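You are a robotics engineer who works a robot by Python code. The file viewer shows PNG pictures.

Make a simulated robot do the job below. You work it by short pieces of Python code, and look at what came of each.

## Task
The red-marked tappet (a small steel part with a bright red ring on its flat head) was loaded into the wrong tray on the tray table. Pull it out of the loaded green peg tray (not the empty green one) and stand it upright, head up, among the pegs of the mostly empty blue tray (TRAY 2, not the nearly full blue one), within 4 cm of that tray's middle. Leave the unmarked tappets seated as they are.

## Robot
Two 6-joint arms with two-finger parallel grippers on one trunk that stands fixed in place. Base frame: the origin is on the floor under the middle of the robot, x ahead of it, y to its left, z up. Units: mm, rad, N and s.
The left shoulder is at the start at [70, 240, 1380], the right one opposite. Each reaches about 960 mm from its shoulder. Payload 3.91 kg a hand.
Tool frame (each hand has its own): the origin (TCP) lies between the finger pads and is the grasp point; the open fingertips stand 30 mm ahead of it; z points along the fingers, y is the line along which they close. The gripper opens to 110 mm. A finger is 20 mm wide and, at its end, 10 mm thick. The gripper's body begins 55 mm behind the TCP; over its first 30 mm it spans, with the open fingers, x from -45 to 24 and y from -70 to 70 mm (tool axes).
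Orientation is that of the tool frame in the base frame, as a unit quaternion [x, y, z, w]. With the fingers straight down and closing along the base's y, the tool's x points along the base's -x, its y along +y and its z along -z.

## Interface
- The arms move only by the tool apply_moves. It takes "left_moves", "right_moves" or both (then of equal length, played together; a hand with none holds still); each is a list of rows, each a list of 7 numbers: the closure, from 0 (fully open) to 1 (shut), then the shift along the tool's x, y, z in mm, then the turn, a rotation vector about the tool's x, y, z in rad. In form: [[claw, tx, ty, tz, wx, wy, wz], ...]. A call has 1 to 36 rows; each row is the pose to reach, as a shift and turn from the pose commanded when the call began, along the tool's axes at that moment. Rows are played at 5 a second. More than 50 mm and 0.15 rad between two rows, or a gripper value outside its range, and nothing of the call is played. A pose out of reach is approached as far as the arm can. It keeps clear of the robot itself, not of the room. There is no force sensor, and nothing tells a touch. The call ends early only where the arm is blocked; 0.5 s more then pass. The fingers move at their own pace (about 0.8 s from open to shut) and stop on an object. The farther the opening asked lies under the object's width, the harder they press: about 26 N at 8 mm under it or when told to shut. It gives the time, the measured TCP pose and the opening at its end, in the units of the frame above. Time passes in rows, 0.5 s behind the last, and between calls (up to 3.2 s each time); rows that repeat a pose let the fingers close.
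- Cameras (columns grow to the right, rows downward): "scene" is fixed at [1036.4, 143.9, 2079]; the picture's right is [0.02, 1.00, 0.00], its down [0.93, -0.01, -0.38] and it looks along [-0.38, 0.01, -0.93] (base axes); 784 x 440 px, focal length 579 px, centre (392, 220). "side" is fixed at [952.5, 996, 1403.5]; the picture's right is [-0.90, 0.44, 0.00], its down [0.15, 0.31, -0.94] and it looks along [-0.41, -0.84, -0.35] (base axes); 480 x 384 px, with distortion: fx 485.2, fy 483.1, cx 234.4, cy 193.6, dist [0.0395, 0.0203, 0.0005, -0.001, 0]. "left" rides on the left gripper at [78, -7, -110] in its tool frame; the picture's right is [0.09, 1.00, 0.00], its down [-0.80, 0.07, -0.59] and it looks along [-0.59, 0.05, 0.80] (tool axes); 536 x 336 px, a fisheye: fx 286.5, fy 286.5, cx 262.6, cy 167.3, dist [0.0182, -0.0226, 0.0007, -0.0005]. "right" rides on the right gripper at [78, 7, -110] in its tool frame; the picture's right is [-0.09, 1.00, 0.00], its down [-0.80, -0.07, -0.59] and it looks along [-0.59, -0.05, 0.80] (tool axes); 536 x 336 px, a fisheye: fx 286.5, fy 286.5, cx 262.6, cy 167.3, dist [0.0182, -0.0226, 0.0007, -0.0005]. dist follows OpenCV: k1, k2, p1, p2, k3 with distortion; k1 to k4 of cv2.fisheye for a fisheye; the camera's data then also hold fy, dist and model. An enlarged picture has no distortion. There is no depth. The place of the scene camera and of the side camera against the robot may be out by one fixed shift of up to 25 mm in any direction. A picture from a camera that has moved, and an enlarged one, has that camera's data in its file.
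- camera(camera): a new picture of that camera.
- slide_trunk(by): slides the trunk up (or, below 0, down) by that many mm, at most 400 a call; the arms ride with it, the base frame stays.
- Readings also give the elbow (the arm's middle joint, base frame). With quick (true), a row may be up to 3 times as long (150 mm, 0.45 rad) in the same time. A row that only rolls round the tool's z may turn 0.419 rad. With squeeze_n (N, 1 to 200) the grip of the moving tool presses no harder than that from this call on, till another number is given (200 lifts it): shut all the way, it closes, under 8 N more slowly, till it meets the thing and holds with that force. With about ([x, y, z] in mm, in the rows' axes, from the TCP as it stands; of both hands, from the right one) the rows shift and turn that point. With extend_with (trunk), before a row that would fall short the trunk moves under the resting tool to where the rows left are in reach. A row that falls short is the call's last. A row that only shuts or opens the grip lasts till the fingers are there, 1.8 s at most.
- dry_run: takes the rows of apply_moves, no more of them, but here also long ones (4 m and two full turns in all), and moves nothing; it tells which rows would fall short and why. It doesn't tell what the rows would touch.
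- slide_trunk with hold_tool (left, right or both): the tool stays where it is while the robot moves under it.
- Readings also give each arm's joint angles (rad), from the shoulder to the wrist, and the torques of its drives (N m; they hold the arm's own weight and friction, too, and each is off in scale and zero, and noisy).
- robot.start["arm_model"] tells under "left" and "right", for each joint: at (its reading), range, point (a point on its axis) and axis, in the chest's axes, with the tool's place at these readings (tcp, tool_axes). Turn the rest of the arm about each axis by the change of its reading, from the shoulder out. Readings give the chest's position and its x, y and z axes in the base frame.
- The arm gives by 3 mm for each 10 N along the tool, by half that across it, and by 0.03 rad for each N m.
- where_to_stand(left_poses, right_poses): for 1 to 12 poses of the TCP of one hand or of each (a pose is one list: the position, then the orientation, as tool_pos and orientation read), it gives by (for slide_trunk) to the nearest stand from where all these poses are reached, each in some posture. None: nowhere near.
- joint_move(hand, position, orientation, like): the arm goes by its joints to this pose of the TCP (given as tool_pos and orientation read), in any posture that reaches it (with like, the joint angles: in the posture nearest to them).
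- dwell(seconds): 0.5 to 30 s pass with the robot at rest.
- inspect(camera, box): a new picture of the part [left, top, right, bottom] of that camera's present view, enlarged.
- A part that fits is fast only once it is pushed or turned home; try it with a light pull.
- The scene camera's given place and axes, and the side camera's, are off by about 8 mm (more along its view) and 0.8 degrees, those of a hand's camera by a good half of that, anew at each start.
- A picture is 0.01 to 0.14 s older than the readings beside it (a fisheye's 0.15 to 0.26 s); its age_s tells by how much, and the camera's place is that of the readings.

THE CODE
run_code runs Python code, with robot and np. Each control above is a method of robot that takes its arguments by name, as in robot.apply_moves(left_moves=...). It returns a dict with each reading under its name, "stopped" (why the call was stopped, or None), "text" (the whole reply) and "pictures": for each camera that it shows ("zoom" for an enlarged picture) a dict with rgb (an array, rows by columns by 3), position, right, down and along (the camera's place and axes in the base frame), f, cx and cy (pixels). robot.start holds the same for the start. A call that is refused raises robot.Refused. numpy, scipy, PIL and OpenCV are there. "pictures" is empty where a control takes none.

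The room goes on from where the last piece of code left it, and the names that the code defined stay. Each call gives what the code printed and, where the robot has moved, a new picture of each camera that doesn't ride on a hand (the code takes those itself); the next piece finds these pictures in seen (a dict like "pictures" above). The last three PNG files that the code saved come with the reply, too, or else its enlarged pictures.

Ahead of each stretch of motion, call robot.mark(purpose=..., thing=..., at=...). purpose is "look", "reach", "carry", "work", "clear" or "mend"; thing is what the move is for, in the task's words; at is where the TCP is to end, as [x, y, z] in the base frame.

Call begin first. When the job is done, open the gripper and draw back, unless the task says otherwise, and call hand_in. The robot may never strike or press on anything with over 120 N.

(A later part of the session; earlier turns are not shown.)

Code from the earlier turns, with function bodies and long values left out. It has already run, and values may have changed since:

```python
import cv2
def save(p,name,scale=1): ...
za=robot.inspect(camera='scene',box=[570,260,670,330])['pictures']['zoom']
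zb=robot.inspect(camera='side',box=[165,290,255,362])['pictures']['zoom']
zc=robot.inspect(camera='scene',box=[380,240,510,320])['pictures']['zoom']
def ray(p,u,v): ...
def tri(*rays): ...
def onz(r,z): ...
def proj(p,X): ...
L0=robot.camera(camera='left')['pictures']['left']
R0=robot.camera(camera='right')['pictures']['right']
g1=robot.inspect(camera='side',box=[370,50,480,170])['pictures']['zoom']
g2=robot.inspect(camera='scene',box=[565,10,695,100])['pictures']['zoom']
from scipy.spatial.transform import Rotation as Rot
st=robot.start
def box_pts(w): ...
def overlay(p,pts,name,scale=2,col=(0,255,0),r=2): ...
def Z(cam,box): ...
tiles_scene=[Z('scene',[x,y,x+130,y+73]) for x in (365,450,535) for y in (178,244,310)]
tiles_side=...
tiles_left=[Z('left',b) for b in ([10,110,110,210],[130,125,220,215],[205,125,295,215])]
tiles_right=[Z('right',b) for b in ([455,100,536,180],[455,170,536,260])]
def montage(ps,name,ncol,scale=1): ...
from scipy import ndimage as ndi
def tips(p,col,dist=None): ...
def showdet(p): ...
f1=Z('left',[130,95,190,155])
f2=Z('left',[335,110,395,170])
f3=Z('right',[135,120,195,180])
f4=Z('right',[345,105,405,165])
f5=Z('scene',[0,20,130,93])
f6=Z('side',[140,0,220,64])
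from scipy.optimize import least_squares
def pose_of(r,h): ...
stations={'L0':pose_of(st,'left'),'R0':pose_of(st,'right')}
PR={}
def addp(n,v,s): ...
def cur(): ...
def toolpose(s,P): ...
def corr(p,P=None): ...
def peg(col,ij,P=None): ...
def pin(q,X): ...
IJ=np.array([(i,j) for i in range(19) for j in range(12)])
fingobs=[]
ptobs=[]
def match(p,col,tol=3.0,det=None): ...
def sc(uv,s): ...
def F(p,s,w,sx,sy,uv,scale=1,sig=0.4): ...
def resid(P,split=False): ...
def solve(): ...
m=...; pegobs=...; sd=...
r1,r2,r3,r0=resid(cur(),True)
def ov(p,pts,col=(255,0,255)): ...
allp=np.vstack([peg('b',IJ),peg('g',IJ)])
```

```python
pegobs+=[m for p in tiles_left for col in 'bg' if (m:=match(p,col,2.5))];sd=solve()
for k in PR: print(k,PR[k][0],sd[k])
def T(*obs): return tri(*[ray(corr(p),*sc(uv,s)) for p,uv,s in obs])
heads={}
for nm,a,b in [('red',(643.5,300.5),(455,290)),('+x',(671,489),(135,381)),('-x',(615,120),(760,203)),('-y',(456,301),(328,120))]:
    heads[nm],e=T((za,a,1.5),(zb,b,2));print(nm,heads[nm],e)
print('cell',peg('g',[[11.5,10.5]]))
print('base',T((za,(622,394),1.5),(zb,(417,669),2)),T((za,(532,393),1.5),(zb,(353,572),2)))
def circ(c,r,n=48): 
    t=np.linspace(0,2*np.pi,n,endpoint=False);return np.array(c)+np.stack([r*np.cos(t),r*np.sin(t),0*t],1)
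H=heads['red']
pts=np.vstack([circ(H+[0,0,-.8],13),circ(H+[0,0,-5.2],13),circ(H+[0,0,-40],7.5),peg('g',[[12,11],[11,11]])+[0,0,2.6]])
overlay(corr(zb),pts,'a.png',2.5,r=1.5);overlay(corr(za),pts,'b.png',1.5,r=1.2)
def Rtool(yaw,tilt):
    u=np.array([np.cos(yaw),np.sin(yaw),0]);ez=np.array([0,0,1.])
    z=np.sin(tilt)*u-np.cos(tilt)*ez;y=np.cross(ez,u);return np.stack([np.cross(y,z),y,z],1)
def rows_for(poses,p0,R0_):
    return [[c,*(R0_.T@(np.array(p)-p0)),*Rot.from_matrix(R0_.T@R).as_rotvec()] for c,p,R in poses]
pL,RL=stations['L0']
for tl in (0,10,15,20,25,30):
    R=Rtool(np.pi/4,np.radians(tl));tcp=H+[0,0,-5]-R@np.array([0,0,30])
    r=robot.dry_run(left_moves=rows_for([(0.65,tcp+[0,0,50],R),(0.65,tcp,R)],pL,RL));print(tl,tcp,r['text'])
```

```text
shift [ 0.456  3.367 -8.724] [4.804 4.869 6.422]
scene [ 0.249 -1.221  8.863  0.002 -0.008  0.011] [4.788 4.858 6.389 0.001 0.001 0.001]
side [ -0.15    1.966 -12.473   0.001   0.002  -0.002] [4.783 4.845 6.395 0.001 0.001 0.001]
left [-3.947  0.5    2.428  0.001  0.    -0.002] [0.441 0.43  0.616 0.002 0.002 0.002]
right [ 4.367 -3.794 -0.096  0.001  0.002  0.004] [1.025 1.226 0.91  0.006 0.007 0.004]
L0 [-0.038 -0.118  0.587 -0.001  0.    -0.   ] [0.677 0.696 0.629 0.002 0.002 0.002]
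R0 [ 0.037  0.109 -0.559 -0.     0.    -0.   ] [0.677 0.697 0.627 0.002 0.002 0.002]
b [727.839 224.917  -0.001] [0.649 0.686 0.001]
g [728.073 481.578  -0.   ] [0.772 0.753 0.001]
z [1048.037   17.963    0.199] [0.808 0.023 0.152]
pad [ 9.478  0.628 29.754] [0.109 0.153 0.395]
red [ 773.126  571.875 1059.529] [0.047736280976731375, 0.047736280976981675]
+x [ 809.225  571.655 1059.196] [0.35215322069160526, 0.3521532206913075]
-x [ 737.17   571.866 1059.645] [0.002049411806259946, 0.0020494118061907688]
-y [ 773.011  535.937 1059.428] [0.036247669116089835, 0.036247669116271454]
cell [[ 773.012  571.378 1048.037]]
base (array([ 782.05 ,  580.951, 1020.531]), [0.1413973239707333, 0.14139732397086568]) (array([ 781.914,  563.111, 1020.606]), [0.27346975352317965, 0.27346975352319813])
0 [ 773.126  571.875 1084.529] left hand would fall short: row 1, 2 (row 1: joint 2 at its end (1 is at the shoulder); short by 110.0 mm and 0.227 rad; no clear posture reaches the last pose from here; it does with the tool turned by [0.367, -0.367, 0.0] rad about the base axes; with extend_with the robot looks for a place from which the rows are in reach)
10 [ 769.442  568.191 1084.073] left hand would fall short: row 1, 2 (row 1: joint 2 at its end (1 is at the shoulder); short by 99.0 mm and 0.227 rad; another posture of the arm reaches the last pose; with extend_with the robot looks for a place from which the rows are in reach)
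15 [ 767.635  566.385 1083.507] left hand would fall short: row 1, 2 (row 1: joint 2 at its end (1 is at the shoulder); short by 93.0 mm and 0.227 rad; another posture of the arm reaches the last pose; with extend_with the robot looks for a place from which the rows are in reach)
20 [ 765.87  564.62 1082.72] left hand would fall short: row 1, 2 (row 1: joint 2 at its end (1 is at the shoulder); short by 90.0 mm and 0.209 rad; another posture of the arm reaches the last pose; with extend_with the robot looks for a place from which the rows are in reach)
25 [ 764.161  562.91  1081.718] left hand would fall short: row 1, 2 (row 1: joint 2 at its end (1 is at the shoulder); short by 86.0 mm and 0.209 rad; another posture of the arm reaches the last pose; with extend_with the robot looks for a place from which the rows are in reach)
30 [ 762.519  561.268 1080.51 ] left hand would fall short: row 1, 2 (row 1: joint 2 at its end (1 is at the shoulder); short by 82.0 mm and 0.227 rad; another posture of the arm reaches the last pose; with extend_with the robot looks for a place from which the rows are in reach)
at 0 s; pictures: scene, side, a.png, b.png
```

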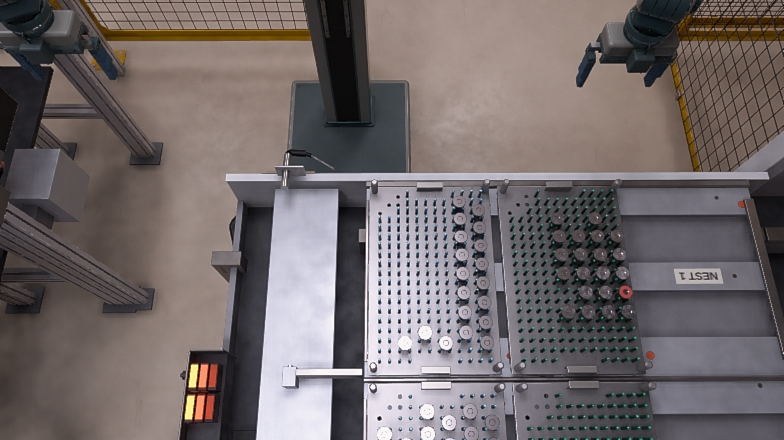

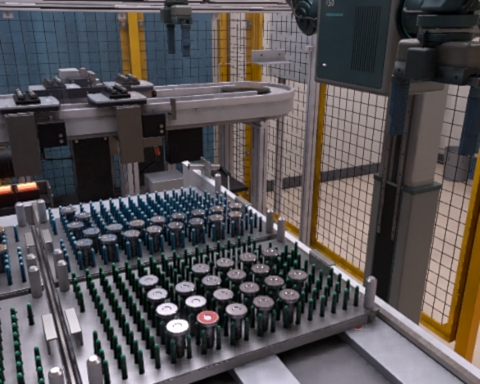

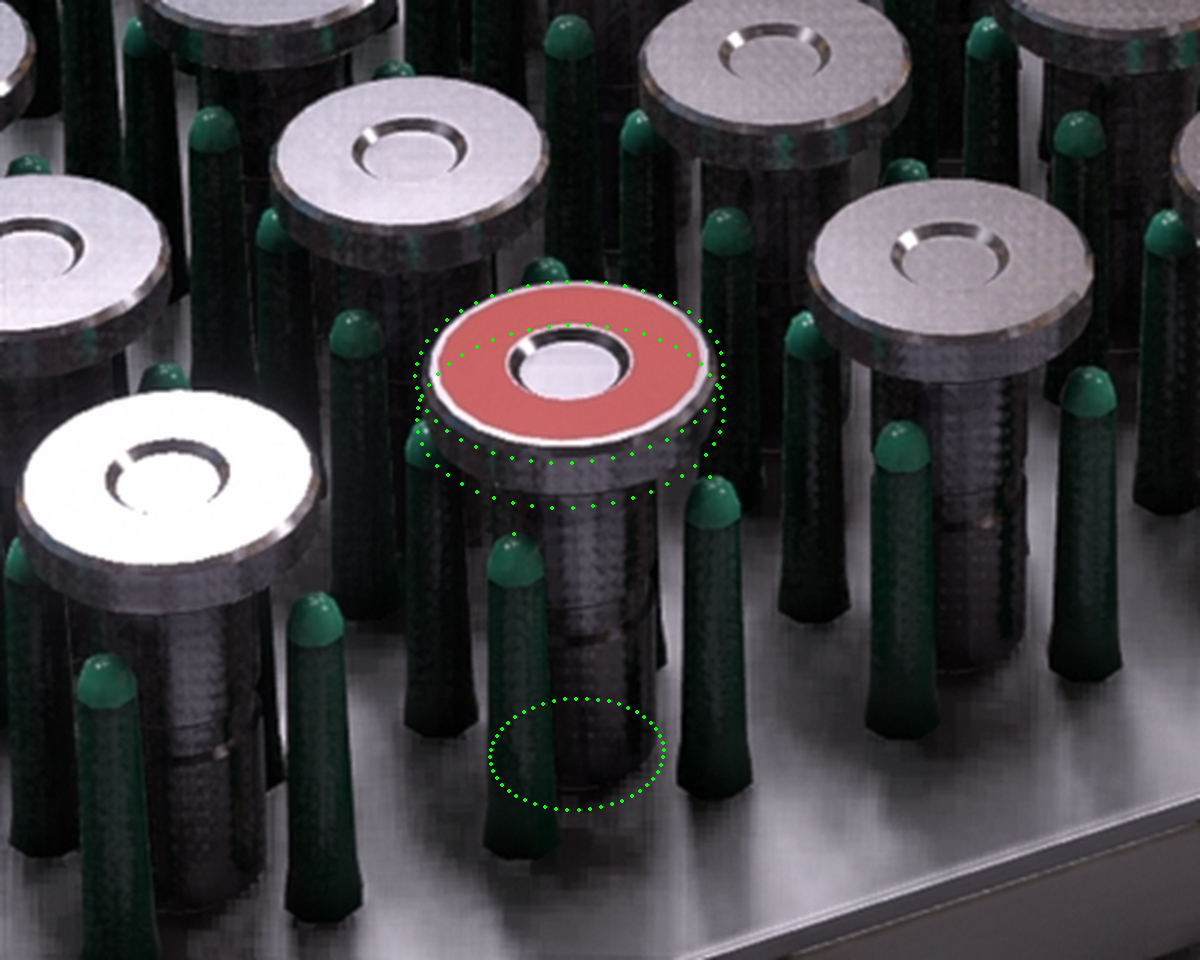

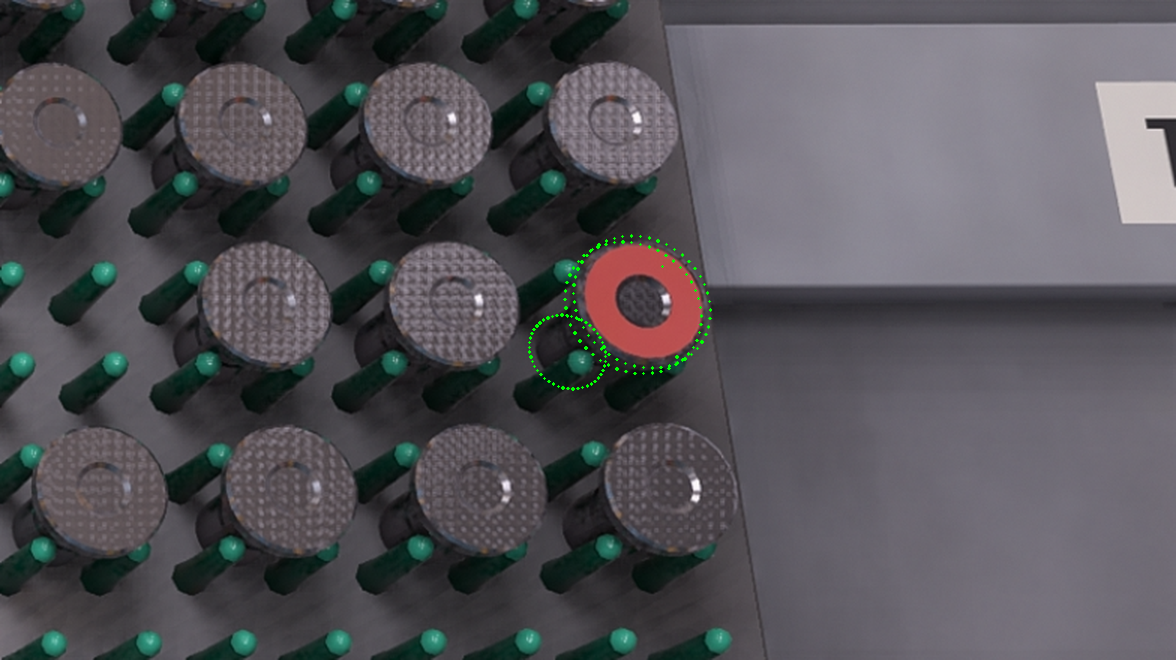

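```python
AM=st['arm_model']['left'];chest=np.array(st['chest position']);CA=np.array(st['chest axes']).T
def fk(q,full=False):
    T_=np.eye(4);pts=[]
    for i in range(7):
        a=np.array(AM['axis'][i]);pt=np.array(AM['point'][i]);pts.append(T_[:3,:3]@pt+T_[:3,3])
        if np.linalg.norm(a)<.5: continue
        R=Rot.from_rotvec(a/np.linalg.norm(a)*(q[i]-AM['at'][i])).as_matrix();M=np.eye(4);M[:3,:3]=R;M[:3,3]=pt-R@pt;T_=T_@M
    p=chest+CA@(T_[:3,:3]@np.array(AM['tcp'])+T_[:3,3]);R=CA@T_[:3,:3]@np.array(AM['tool_axes']).T
    return (p,R,[chest+CA@x for x in pts]) if full else (p,R)
print(fk(AM['at']))
rg=np.array(AM['range']);idx=[0,1,3,4,5,6]
def ik(p,R,q0):
    def f(x):
        q=np.zeros(7);q[idx]=x;a,B=fk(q);return np.r_[a-p,300*Rot.from_matrix(B@R.T).as_rotvec()]
    s=least_squares(f,np.clip(np.array(q0)[idx],rg[idx,0]+1e-3,rg[idx,1]-1e-3),bounds=(rg[idx,0],rg[idx,1]));q=np.zeros(7);q[idx]=s.x;return q,np.linalg.norm(s.fun)
Rg=Rtool(np.pi/4,np.radians(15));U=np.array([1,1,0])/2**.5;Wd=np.array([-1,1,0])/2**.5
tipg=np.array([H[0],H[1],1054.6])+0.7*U
tcpg=tipg-Rg@[0,0,30];print('grasp tcp',tcpg)
pre=tcpg+[0,0,95]-25*U
rng=np.random.default_rng(0);sols=[]
for k in range(40):
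    q,e=ik(pre,Rg,rng.uniform(rg[:,0],rg[:,1]))
    if e<.5 and not any(np.abs(q-s).max()<.02 for s in sols): sols.append(q)
for s in sols: print(s,fk(s,True)[2][3])
qs=min(sols,key=lambda s:np.abs(s-AM['at']).sum());print('chosen',qs)
for t in np.linspace(0,1,9):
    p,R,J=fk((1-t)*np.array(AM['at'])+t*qs,True);print(round(t,2),p.round(),R[:,2].round(2),'elbow',J[3].round(),'wrist',J[5].round())
q,e=ik(tcpg,Rg,qs);print('grasp',q,e,fk(q,True)[2][3])
for yaw in (45,20,0):
    Rp=Rtool(np.radians(yaw),np.radians(15));q,e=ik(np.array([719,225,1054.6])-Rp@[0,0,30],Rp,qs);print('place',yaw,q,e,fk(q,True)[2][3])
S0=dict(st['pictures']['scene']);S0['cam']='scene';S0=corr(S0)
print('fence foot',onz(ray(S0,697,170),0),onz(ray(S0,672,60),0))
```

```text
(array([ 429.638,  540.908, 1247.766]), array([[-1.   ,  0.   ,  0.001],
       [-0.   ,  1.   ,  0.   ],
       [-0.001,  0.   , -1.   ]]))
grasp tcp [ 768.13   566.88  1083.578]
[ 1.056  0.448  0.     0.955  0.114 -1.809  0.455] [ 400.76   417.155 1215.969]
chosen [ 1.056  0.448  0.     0.955  0.114 -1.809  0.455]
0.0 [ 430.  541. 1248.] [ 0.  0. -1.] elbow [  86.  648. 1412.] wrist [ 430.  541. 1438.]
0.12 [ 470.  590. 1248.] [ 0.15  0.03 -0.99] elbow [  96.  648. 1354.] wrist [ 441.  583. 1435.]
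0.25 [ 506.  632. 1241.] [ 0.26  0.07 -0.96] elbow [ 119.  639. 1300.] wrist [ 457.  618. 1424.]
0.38 [ 540.  662. 1227.] [ 0.32  0.11 -0.94] elbow [ 154.  621. 1254.] wrist [ 480.  642. 1406.]
0.5 [ 577.  676. 1207.] [ 0.33  0.13 -0.93] elbow [ 198.  594. 1219.] wrist [ 513.  651. 1385.]
0.62 [ 617.  671. 1188.] [ 0.32  0.14 -0.94] elbow [ 249.  560. 1197.] wrist [ 556.  644. 1366.]
0.75 [ 661.  648. 1173.] [ 0.29  0.15 -0.95] elbow [ 302.  518. 1189.] wrist [ 607.  620. 1353.]
0.88 [ 707.  606. 1169.] [ 0.24  0.16 -0.96] elbow [ 354.  470. 1196.] wrist [ 662.  576. 1351.]
1.0 [ 750.  549. 1179.] [ 0.18  0.18 -0.97] elbow [ 401.  417. 1216.] wrist [ 716.  514. 1362.]
grasp [ 1.032  0.436  0.     0.724  0.11  -1.557  0.443] 1.8129494386038144e-13 [ 398.568  412.575 1206.93 ]
place 45 [ 0.75  -0.109  0.     1.371 -0.296 -1.932  0.721] 5.382807988718038e-13 [ 361.661  194.712 1095.788]
place 20 [ 0.719 -0.071  0.     1.433 -0.16  -1.906  0.317] 1.9298795924564764e-13 [ 353.793  210.425 1085.955]
place 0 [ 0.711 -0.03   0.     1.451 -0.029 -1.9    0.004] 1.760619641148645e-11 [ 351.996  226.912 1083.079]
fence foot [  -0.18  1377.124    0.   ] [-533.113 1375.084    0.   ]
at 0 s; pictures: none, as the robot has not moved
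```

```python
C=peg('b',[[9.5,5.5]])[0];print(C)
for tl in (15,20,25):
  for yaw in (45,20):
    out=[]
    for dz in (0,40,55):
        Rp=Rtool(np.radians(yaw),np.radians(tl));q,e=ik(np.array([C[0],C[1],1054.6+dz])-Rp@[0,0,30],Rp,qs);out.append((round(q[5],2),round(e,1),fk(q,True)[2][3].round()))
    print(tl,yaw,out)
Rt=Rtool(np.pi/4,np.radians(20))
def pose7(p,R): return [*map(float,p),*map(float,Rot.from_matrix(R).as_quat())]
ps=[pose7(np.array([H[0],H[1],1055.])-Rt@[0,0,30]+[0,0,dz],Rt) for dz in (0,55)]+[pose7(np.array([C[0],C[1],1055.])-Rt@[0,0,30]+[0,0,dz],Rt) for dz in (0,55)]
print(robot.where_to_stand(left_poses=ps)['text'])
```

```text
[ 736.82   224.91  1048.236]
15 45 [(np.float64(-1.9), np.float64(0.0), array([ 373.,  197., 1108.])), (np.float64(-1.97), np.float64(0.0), array([ 386.,  196., 1123.])), (np.float64(-2.0), np.float64(0.0), array([ 392.,  196., 1130.]))]
15 20 [(np.float64(-1.87), np.float64(0.0), array([ 365.,  212., 1097.])), (np.float64(-1.95), np.float64(0.0), array([ 379.,  211., 1113.])), (np.float64(-1.98), np.float64(0.0), array([ 385.,  211., 1120.]))]
20 45 [(np.float64(-1.84), np.float64(0.0), array([ 362.,  185., 1098.])), (np.float64(-1.92), np.float64(0.0), array([ 376.,  184., 1113.])), (np.float64(-1.95), np.float64(0.0), array([ 382.,  184., 1120.]))]
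20 20 [(np.float64(-1.81), np.float64(0.0), array([ 352.,  205., 1085.])), (np.float64(-1.89), np.float64(0.0), array([ 367.,  205., 1100.])), (np.float64(-1.92), np.float64(0.0), array([ 373.,  204., 1106.]))]
25 45 [(np.float64(-1.78), np.float64(0.0), array([ 351.,  173., 1089.])), (np.float64(-1.86), np.float64(0.0), array([ 365.,  172., 1104.])), (np.float64(-1.88), np.float64(0.0), array([ 371.,  172., 1110.]))]
25 20 [(np.float64(-1.74), np.float64(0.0), array([ 338.,  198., 1073.])), (np.float64(-1.82), np.float64(0.0), array([ 354.,  197., 1088.])), (np.float64(-1.85), np.float64(0.0), array([ 360.,  197., 1094.]))]
by: 0.0
at 0 s; pictures: scene, side
```

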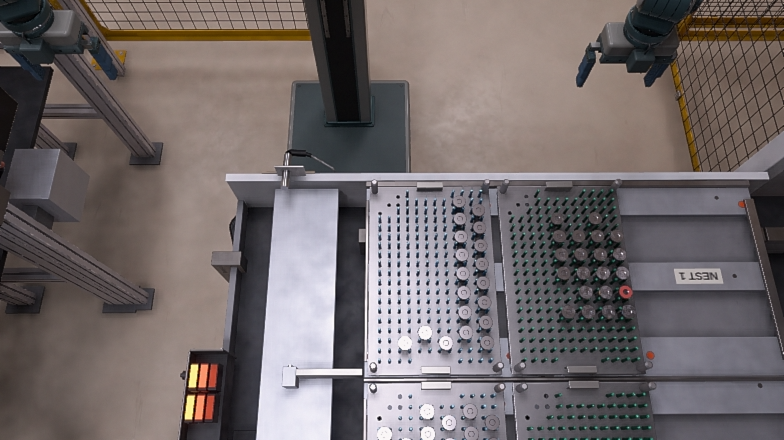

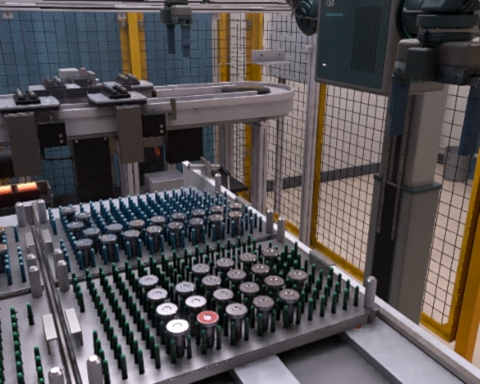

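```python
Rg=Rtool(np.pi/4,np.radians(20))
tipg=np.array([H[0],H[1],1054.4])+1.6*U
tcpg=tipg-Rg@[0,0,30];print('grasp tcp',tcpg)
pre=tcpg+[0,0,85]-15*U
qs,e=ik(pre,Rg,qs);print(qs,e)
robot.mark(purpose='reach',thing='red-marked tappet',at=[float(x) for x in tcpg])
r=robot.joint_move(hand='left',position=[float(x) for x in pre],orientation=[float(x) for x in Rot.from_matrix(Rg).as_quat()],like=[float(x) for x in qs])
print(r['text']);print(pre,Rot.from_matrix(Rg).as_quat())
r1_=robot.camera(camera='left');L1=r1_['pictures']['left'];save(L1,'l.png',2);print(r1_['text'])
```

```text
grasp tcp [ 767.002  565.751 1082.591]
[ 1.012  0.448  0.     0.993  0.088 -1.729  0.464] 6.708014731848813e-13
t: 4.1
left_tool_pos: [757.3, 555.6, 1167.5]
left_orientation: [-0.376, 0.911, 0.066, 0.159]
left_gripper_width: 110.1
left_joint angles: [1.005, 0.452, 0.0, 1.019, 0.094, -1.747, 0.464]
left_joint torques: [23.18, 6.21, 4.96, 11.77, -0.09, -0.11, 0.2]
left_elbow: [390.8, 420.3, 1201.9]
right_tool_pos: [450.4, -379.1, 1293.3]
right_orientation: [-0.001, 1.0, 0.0, -0.001]
right_gripper_width: 109.6
right_joint angles: [-0.248, 2.531, 0.0, 2.115, 2.353, -0.899, 0.389]
right_joint torques: [11.19, 11.76, -0.59, -5.91, -0.09, -0.17, -0.07]
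right_elbow: [172.8, -476.3, 1699.1]
trunk travel left (down, up): [-875.0, 65.0]
chest position: [4.7, -0.8, 1378.6]
chest axes: [[1.0, -0.0001, -0.0032], [0.0001, 1.0, -0.0001], [0.0032, 0.0001, 1.0]]
[ 756.395  555.144 1167.591] [-0.377  0.91   0.066  0.16 ]
taken
at 4 s; pictures: scene, side, l.png
```

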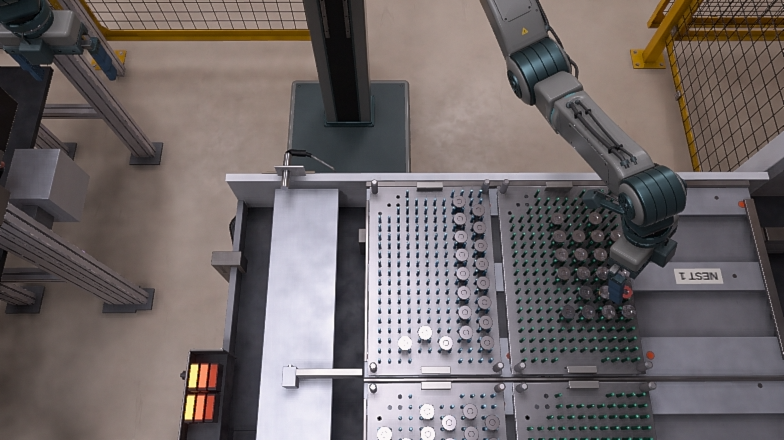

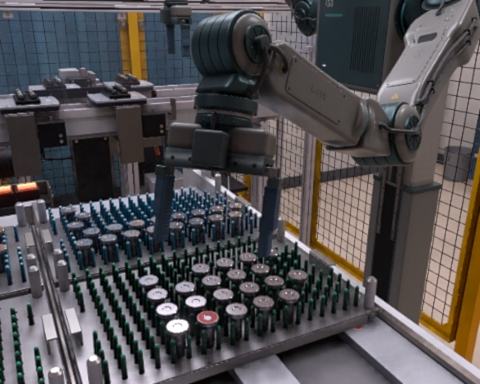

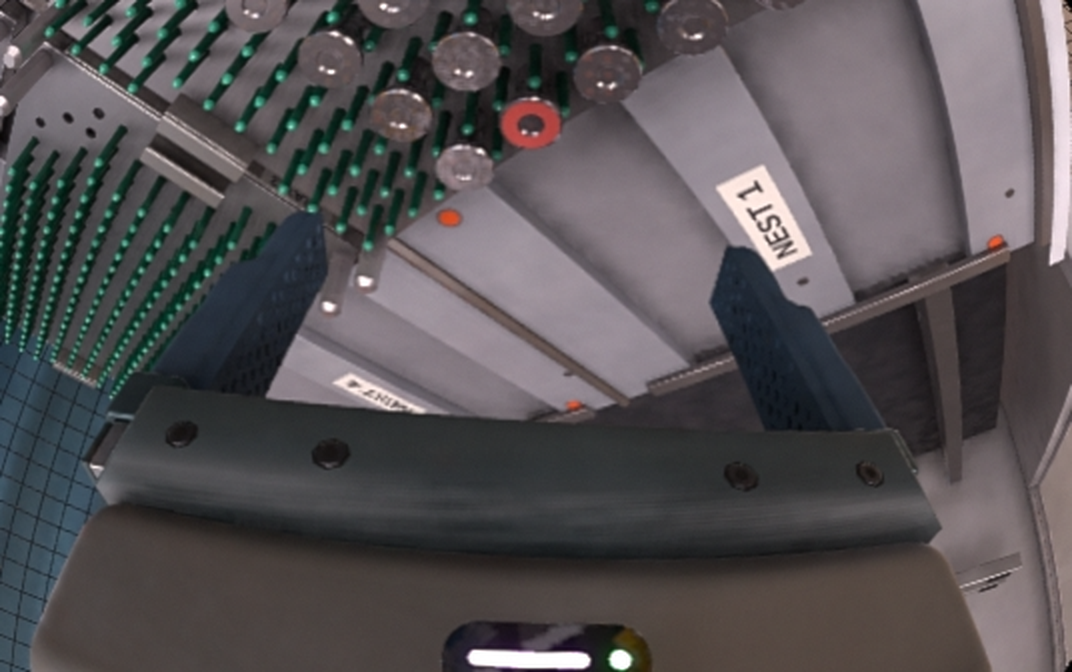

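```python
def newstation(n,r,sig=.7):
    stations[n]=pose_of(r,'left');addp(n,[0]*6,[sig]*3+[.002]*3)
def ZL(n,box):
    p=Z('left',box);p['st']=n;return p
newstation('L1',r)
t1=[ZL('L1',b) for b in ([200,0,310,110],[110,10,220,120],[20,0,130,110])]
s1=Z('side',[135,195,215,259]);s2=Z('side',[225,205,305,269])
tp,tR=toolpose('L1',cur())
def padpts(w): 
    a,b,c=PR['pad'][0];return np.array([[sx*a,sy*(w/2+b),c] for sx in(-1,1) for sy in (-1,1)])
W=tp+padpts(110)@tR.T
allp=np.vstack([peg('g',IJ),circ(H,12.3,16)])
montage([ov(p,allp) for p in t1],'a.png',3)
overlay(corr(s1),W,'b.png',2,r=1.5);overlay(corr(s2),W,'c.png',2,r=1.5)
```

```text
at 4 s; pictures: a.png, b.png, c.png
```

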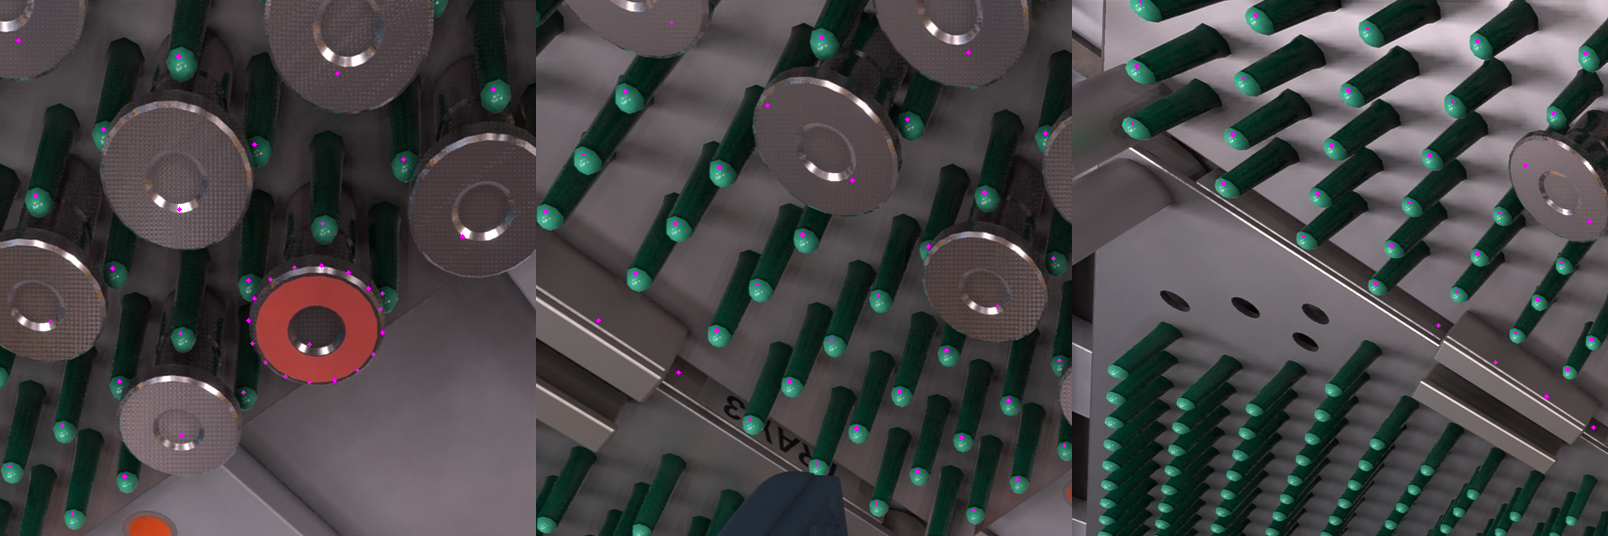

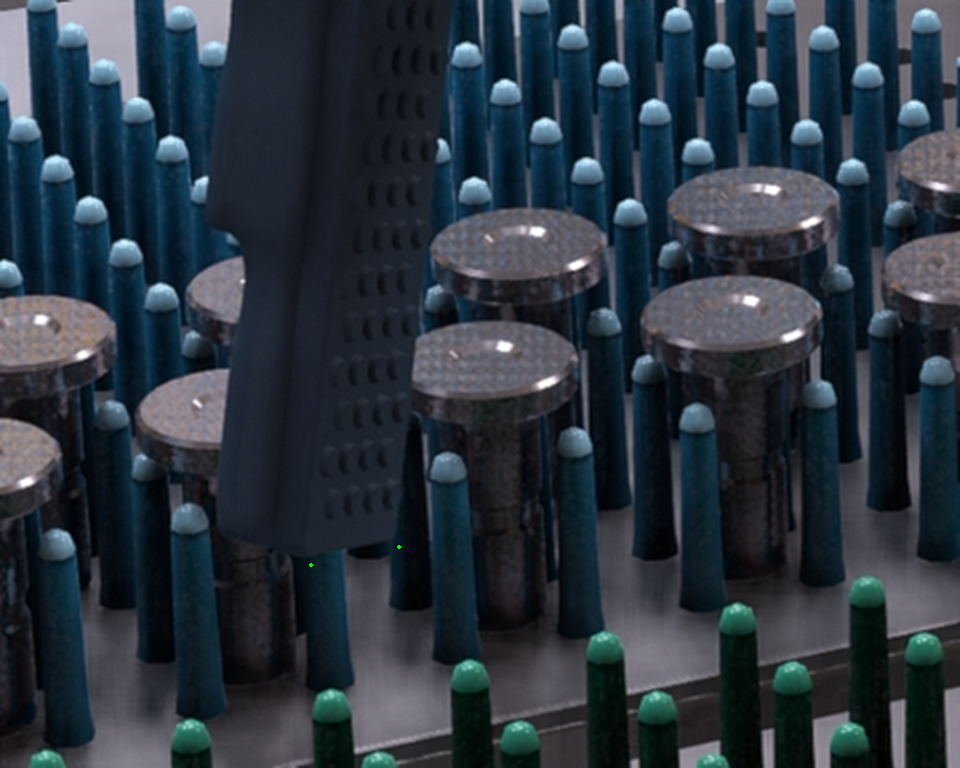

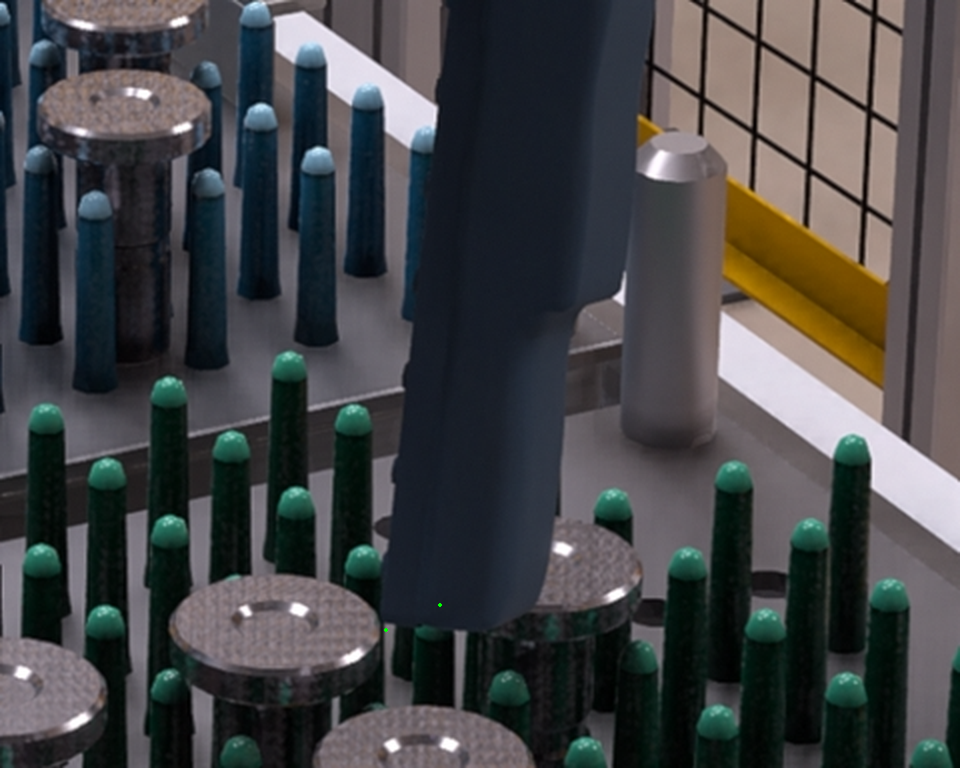

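```python
pegobs+=[m for p in t1 if (m:=match(p,'g',2.5))]
F(s1,'L1',110,-1,-1,(305,556),2,.3);F(s1,'L1',110,1,-1,(396,538),2,.3);F(s2,'L1',110,-1,1,(381,621),2,.3)
addp('red',H,5)
def redc(p):
    a=p['rgb'].astype(int);m=(a[...,0]-a[...,1]>45)&(a[...,0]-a[...,2]>40)
    lab,n=ndi.label(m);k=np.argmax(np.bincount(lab.ravel())[1:])+1;m=ndi.binary_fill_holes(lab==k)
    c=max(cv2.findContours(m.astype(np.uint8),cv2.RETR_EXTERNAL,cv2.CHAIN_APPROX_NONE)[0],key=len)[:,0]
    q=corr(p);z=PR['red'][0][2];X=np.array([onz(ray(q,*uv),z) for uv in c.astype(float)])
    s=least_squares(lambda x:np.hypot(X[:,0]-x[0],X[:,1]-x[1])-x[2],[*X.mean(0)[:2],11],loss='soft_l1',f_scale=.2)
    return pin(q,[*s.x[:2],z])[0][0],s.x
for p in (za,zb,t1[0]):
    uv,x=redc(p);print(uv,x);ptobs.append((p,'red',uv,.15))
sd=solve()
for k in PR: print(k,PR[k][0],sd[k])
r1,r2,r3,r0=resid(cur(),True);print([ (o[0]['cam'],len(o[2]),round(float(r_.std()*.8),2)) for o,r_ in zip(pegobs,r1)][-6:]);print(np.array(r2).T*.4,np.array(r3).T*.15)
```

```text
[428.489 200.305] [773.118 571.783  11.09 ]
[227.268 144.167] [773.092 571.696  10.939]
[316.137 331.132] [773.629 572.792  11.144]
shift [-0.894  5.342  0.946] [4.883 4.88  6.977]
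scene [ 0.429 -0.055 10.86   0.001 -0.009  0.012] [4.805 4.858 6.404 0.001 0.001 0.001]
side [ -0.619   1.199 -10.449   0.001   0.002  -0.001] [4.808 4.844 6.388 0.001 0.001 0.001]
left [12.843  0.909  0.093  0.001 -0.123 -0.001] [3.964 0.515 2.697 0.002 0.031 0.003]
right [  5.052  -3.716 -10.767   0.001   0.002   0.004] [1.055 1.236 3.48  0.006 0.007 0.004]
L0 [1.214 0.442 0.815 0.002 0.122 0.004] [0.989 0.736 0.682 0.002 0.031 0.002]
R0 [ 0.532  1.264  0.593 -0.    -0.    -0.   ] [0.753 1.075 0.652 0.002 0.002 0.002]
b [727.781 226.702   0.001] [0.88  0.814 0.001]
g [727.695 483.235   0.001] [1.086 0.843 0.001]
z [1059.993   17.941    0.066] [3.566 0.028 0.151]
pad [ 9.22   1.136 20.024] [0.135 0.199 3.42 ]
L1 [-95.777 -74.009 -60.245   0.499  -0.725  -0.018] [2.976 2.173 2.789 0.019 0.025 0.006]
red [ 772.473  573.257 1071.194] [1.203 0.944 3.58 ]
[('left', 55, 0.16), ('left', 26, 0.13), ('left', 28, 0.29), ('left', 10, 0.32), ('left', 25, 0.19), ('left', 66, 0.23)]
[[ -0.334   0.347  -0.317  -0.784  -0.021  -0.286  -0.027   0.269  -1.003  -0.007  -2.015  -0.11   -0.577   0.106  -0.305  -0.303   0.594  -0.041  92.643
   81.736  57.361]
 [ -0.209  -2.111  -0.282  -2.283   0.225  -0.31    0.331  -0.239   0.326  -0.454   0.953  -0.135   0.563  -0.166   2.546   0.238   0.101   0.223 -18.81
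    0.62   -1.091]] [[-0.23  -0.04   0.086]
 [ 0.042  0.252  0.412]]
at 4 s; pictures: none, as the robot has not moved
```

```python
def match(p,col,tol=3.0,det=None):
    q=corr(p);uv,d=pin(q,peg(col,IJ));det=tips(p,col) if det is None else det
    if len(det)==0: return None
    Amed=np.median(det[:,2]);o=[]
    for u,v,A in det:
        e=np.where(d>60,np.hypot(uv[:,0]-u,uv[:,1]-v)*d/q['f'],1e9);k=e.argmin()
        if e[k]<tol and A>0.55*Amed: o.append((*IJ[k],u,v))
    return (p,col,np.array(o)) if o else None
pegobs=[o for o in pegobs if o[0].get('st')!='L1']
for k in ('left','L0','L1','pad','right','R0'): PR[k][0]=PR[k][1].copy()
PR['z'][0][0]=1048
solve()
pegobs+=[m for p in t1 if (m:=match(p,'g',2.5))]
sd=solve()
def report(n=6):
    for k in PR: print(k,PR[k][0],sd[k])
    r1,r2,r3,r0=resid(cur(),True);print([ (o[0]['cam'],len(o[2]),round(float(r_.std()*.8),2)) for o,r_ in zip(pegobs,r1)][-n:]);print(np.array(r2).T*.4,np.array(r3).T*.15)
report()
```

```text
shift [ 0.654  3.856 -8.464] [4.77  4.85  6.483]
scene [ 0.266 -1.537  9.167  0.002 -0.008  0.011] [4.773 4.863 6.462 0.001 0.001 0.001]
side [ -0.127   2.394 -12.79    0.001   0.002  -0.002] [4.761 4.85  6.465 0.001 0.001 0.001]
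left [-4.017  0.592  2.859 -0.     0.    -0.001] [0.396 0.418 0.52  0.002 0.002 0.002]
right [ 4.414 -3.792 -0.193  0.001  0.002  0.004] [1.017 1.226 0.883 0.006 0.007 0.004]
L0 [-0.125  0.396  0.59  -0.002 -0.001 -0.   ] [0.525 0.552 0.489 0.002 0.002 0.001]
R0 [ 0.118  0.112 -0.561 -0.     0.    -0.   ] [0.664 0.679 0.582 0.002 0.002 0.002]
b [727.978 225.269  -0.001] [0.468 0.537 0.001]
g [728.191 482.101  -0.   ] [0.511 0.548 0.001]
z [1047.854   17.976    0.187] [0.641 0.019 0.147]
pad [ 9.496  0.651 29.709] [0.107 0.125 0.394]
L1 [ 0.001 -0.552  0.     0.     0.001  0.001] [0.54  0.585 0.496 0.002 0.002 0.001]
red [ 773.272  572.414 1059.427] [0.566 0.604 0.659]
[('left', 55, 0.13), ('left', 26, 0.13), ('left', 28, 0.08), ('left', 10, 0.28), ('left', 24, 0.16), ('left', 27, 0.12)]
[[-0.5   -0.366  0.117 -0.027 -0.004 -0.083 -0.093  0.118 -0.019 -0.017 -0.002  0.323 -0.051 -0.315 -0.19   0.105  0.102 -0.032  0.423  0.087  0.063]
 [ 0.143  0.219  0.075  0.103 -0.083 -0.033  0.019  0.052 -0.009 -0.034  0.091 -0.016  0.227 -0.16   0.004 -0.152 -0.161 -0.046  0.324  0.401  0.05 ]] [[ 0.054 -0.005 -0.024]
 [-0.003 -0.009 -0.047]]
at 4 s; pictures: none, as the robot has not moved
```

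```python
H=PR['red'][0].copy()
tipg=np.array([H[0],H[1],H[2]-5.1])+1.6*U;tcpg=tipg-Rg@[0,0,30]
cmd=[pre.copy(),Rg.copy()]
def go(poses,**kw):
    rows=[[float(x) for x in row] for row in rows_for(poses,cmd[0],cmd[1])]
    r=robot.apply_moves(left_moves=rows,**kw);cmd[0]=np.array(poses[-1][1],float);cmd[1]=poses[-1][2].copy()
    print('stopped',r['stopped'],'t',r['t'],'cmd',cmd[0],'pos',r['left_tool_pos'],r['left_orientation'],'w',r['left_gripper_width'],'\n q',r['left_joint angles'],'tau',r['left_joint torques'])
    return r
cw=lambda w:1-w/110
hover=tcpg+[0,0,14]-np.array([.6,0,0])
N=7;poses=[]
for k in range(1,N+1):
    t=k/N;s=t*t*(3-2*t);sx=min(1,s*1.25)
    p=np.array([*(pre[:2]+(hover[:2]-pre[:2])*sx),pre[2]+(hover[2]-pre[2])*s])
    poses.append((cw(110+(35-110)*min(1,k/3)),p,Rg))
r=go(poses)
newstation('L2',r)
t2=[ZL('L2',b) for b in ([205,65,315,175],[120,20,230,130],[230,0,340,110])]
s3=Z('side',[165,270,255,342])
tp,tR=toolpose('L2',cur());W=tp+padpts(r['left_gripper_width'])@tR.T
allp=np.vstack([peg('g',IJ),circ(H,12.3,16),W])
montage([ov(p,allp) for p in t2],'a.png',3)
overlay(corr(s3),W,'b.png',2,r=1.5);save(t2[0],'c.png',2)
```

```text
stopped None t 5.9 cmd [ 766.548  566.29  1096.518] pos [766.6, 566.7, 1094.9] [-0.376, 0.911, 0.066, 0.158] w 34.8 
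 q [0.963, 0.445, 0.0, 0.887, 0.098, -1.578, 0.466] tau [23.02, 6.34, 4.72, 12.12, -0.04, 0.07, 0.24]
at 6 s; pictures: scene, side, a.png, b.png, c.png
```

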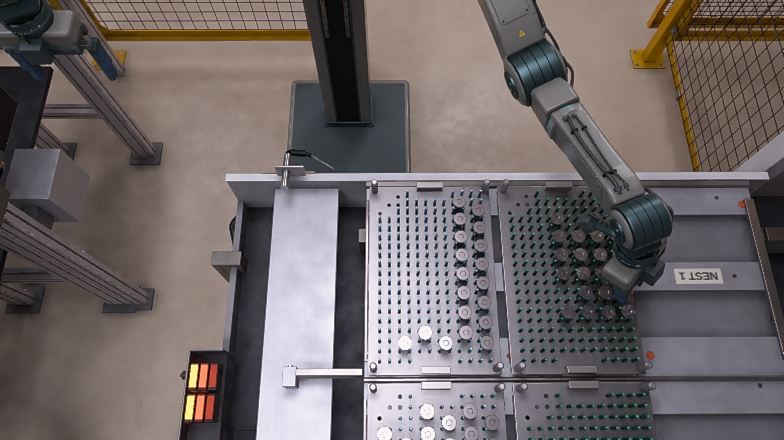

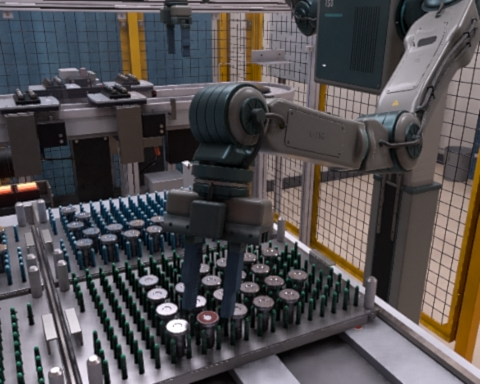

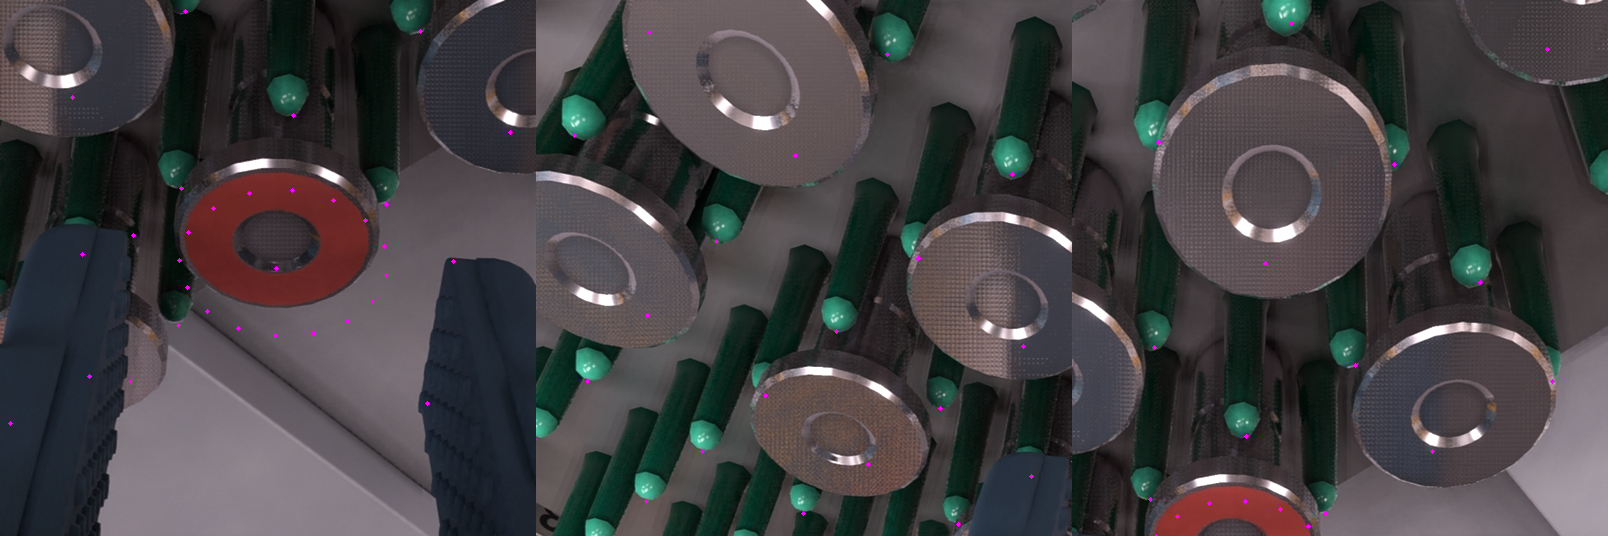

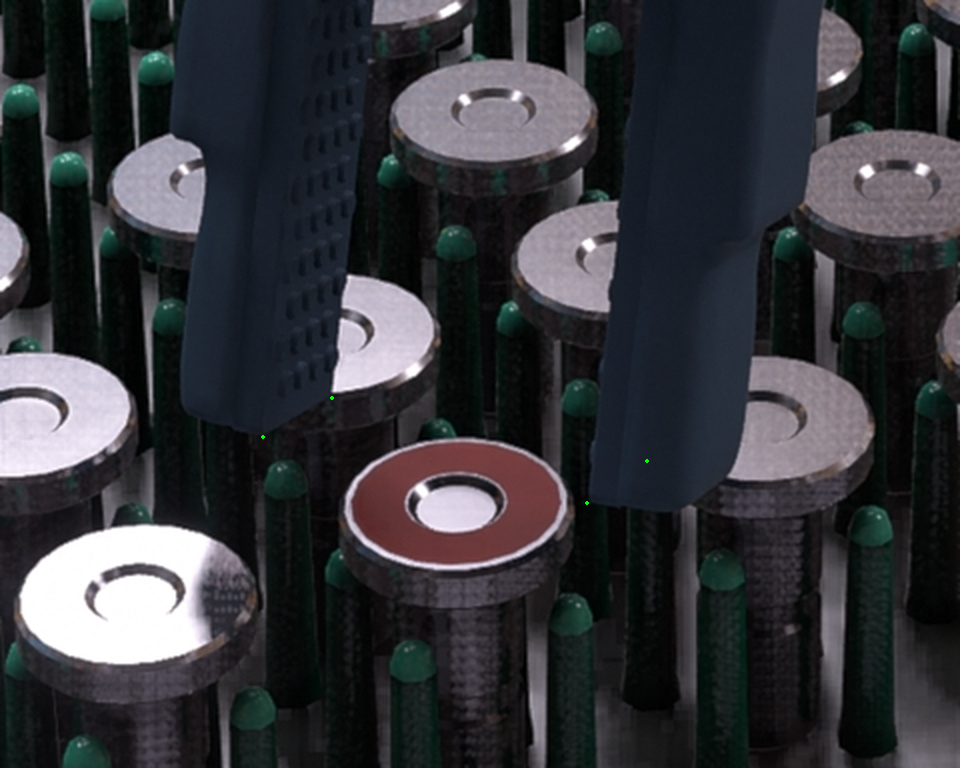

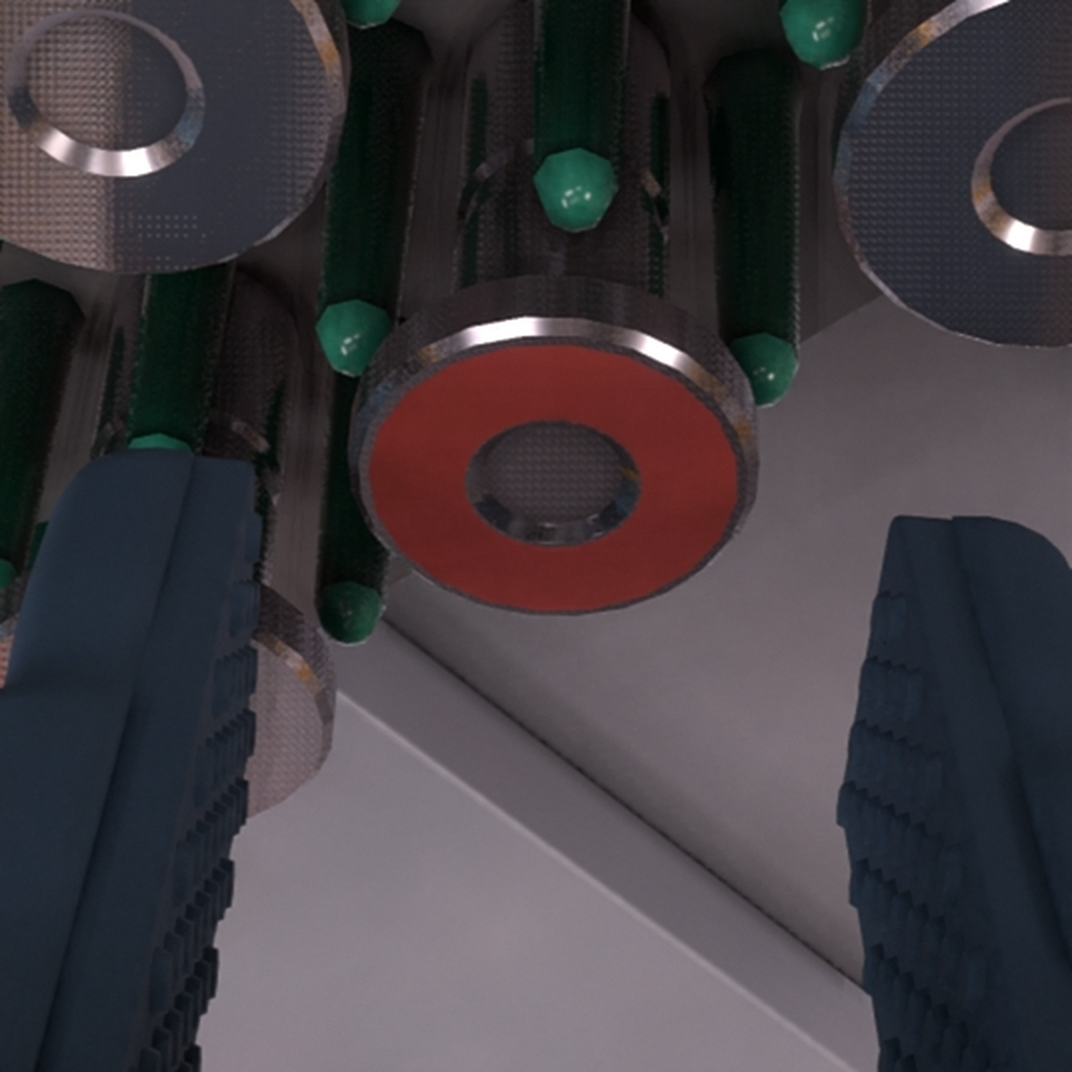

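```python
print([ (p['position'],p['along'],p['age_s']) for p in t2])
t2b=[ZL('L2',b) for b in ([205,65,315,175],[120,20,230,130],[230,0,340,110])]
print([ (p['position'],p['along'],p['age_s']) for p in t2b])
s3b=Z('side',[165,270,255,342])
print(redc(t2[0]),redc(t2b[0]))
def tool_from_cam(p):
    A=np.stack([p['right'],p['down'],p['along']],1);A0=np.stack([L0['right'],L0['down'],L0['along']],1)
    p0,R0_=stations['L0'];R=A@np.linalg.inv(A0)@R0_;Uu,_,Vt=np.linalg.svd(R);R=Uu@Vt
    return p['position']-R@(R0_.T@(L0['position']-p0)),R
print(tool_from_cam(t2[0])[0],tool_from_cam(t2b[0])[0],stations['L2'][0])
montage([ov(p,allp) for p in t2b],'a.png',3)
overlay(corr(s3b),W,'b.png',2,r=1.5)
```

```text
[(array([ 693.7,  482.7, 1171.1]), array([ 0.55 ,  0.622, -0.557]), 0.213), (array([ 693.7,  482.7, 1171.1]), array([ 0.55 ,  0.622, -0.557]), 0.213), (array([ 693.7,  482.7, 1171.1]), array([ 0.55 ,  0.622, -0.557]), 0.213)]
[(array([ 693.7,  482.7, 1171.1]), array([ 0.55 ,  0.622, -0.557]), 0.213), (array([ 693.7,  482.7, 1171.1]), array([ 0.55 ,  0.622, -0.557]), 0.213), (array([ 693.7,  482.7, 1171.1]), array([ 0.55 ,  0.622, -0.557]), 0.213)]
(array([276.155, 242.041]), array([771.176, 568.718,  10.582])) (array([276.123, 242.068]), array([771.181, 568.719,  10.599]))
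[ 767.463  565.981 1094.564] [ 767.463  565.981 1094.564] [ 766.6  566.7 1094.9]
at 6 s; pictures: a.png, b.png
```

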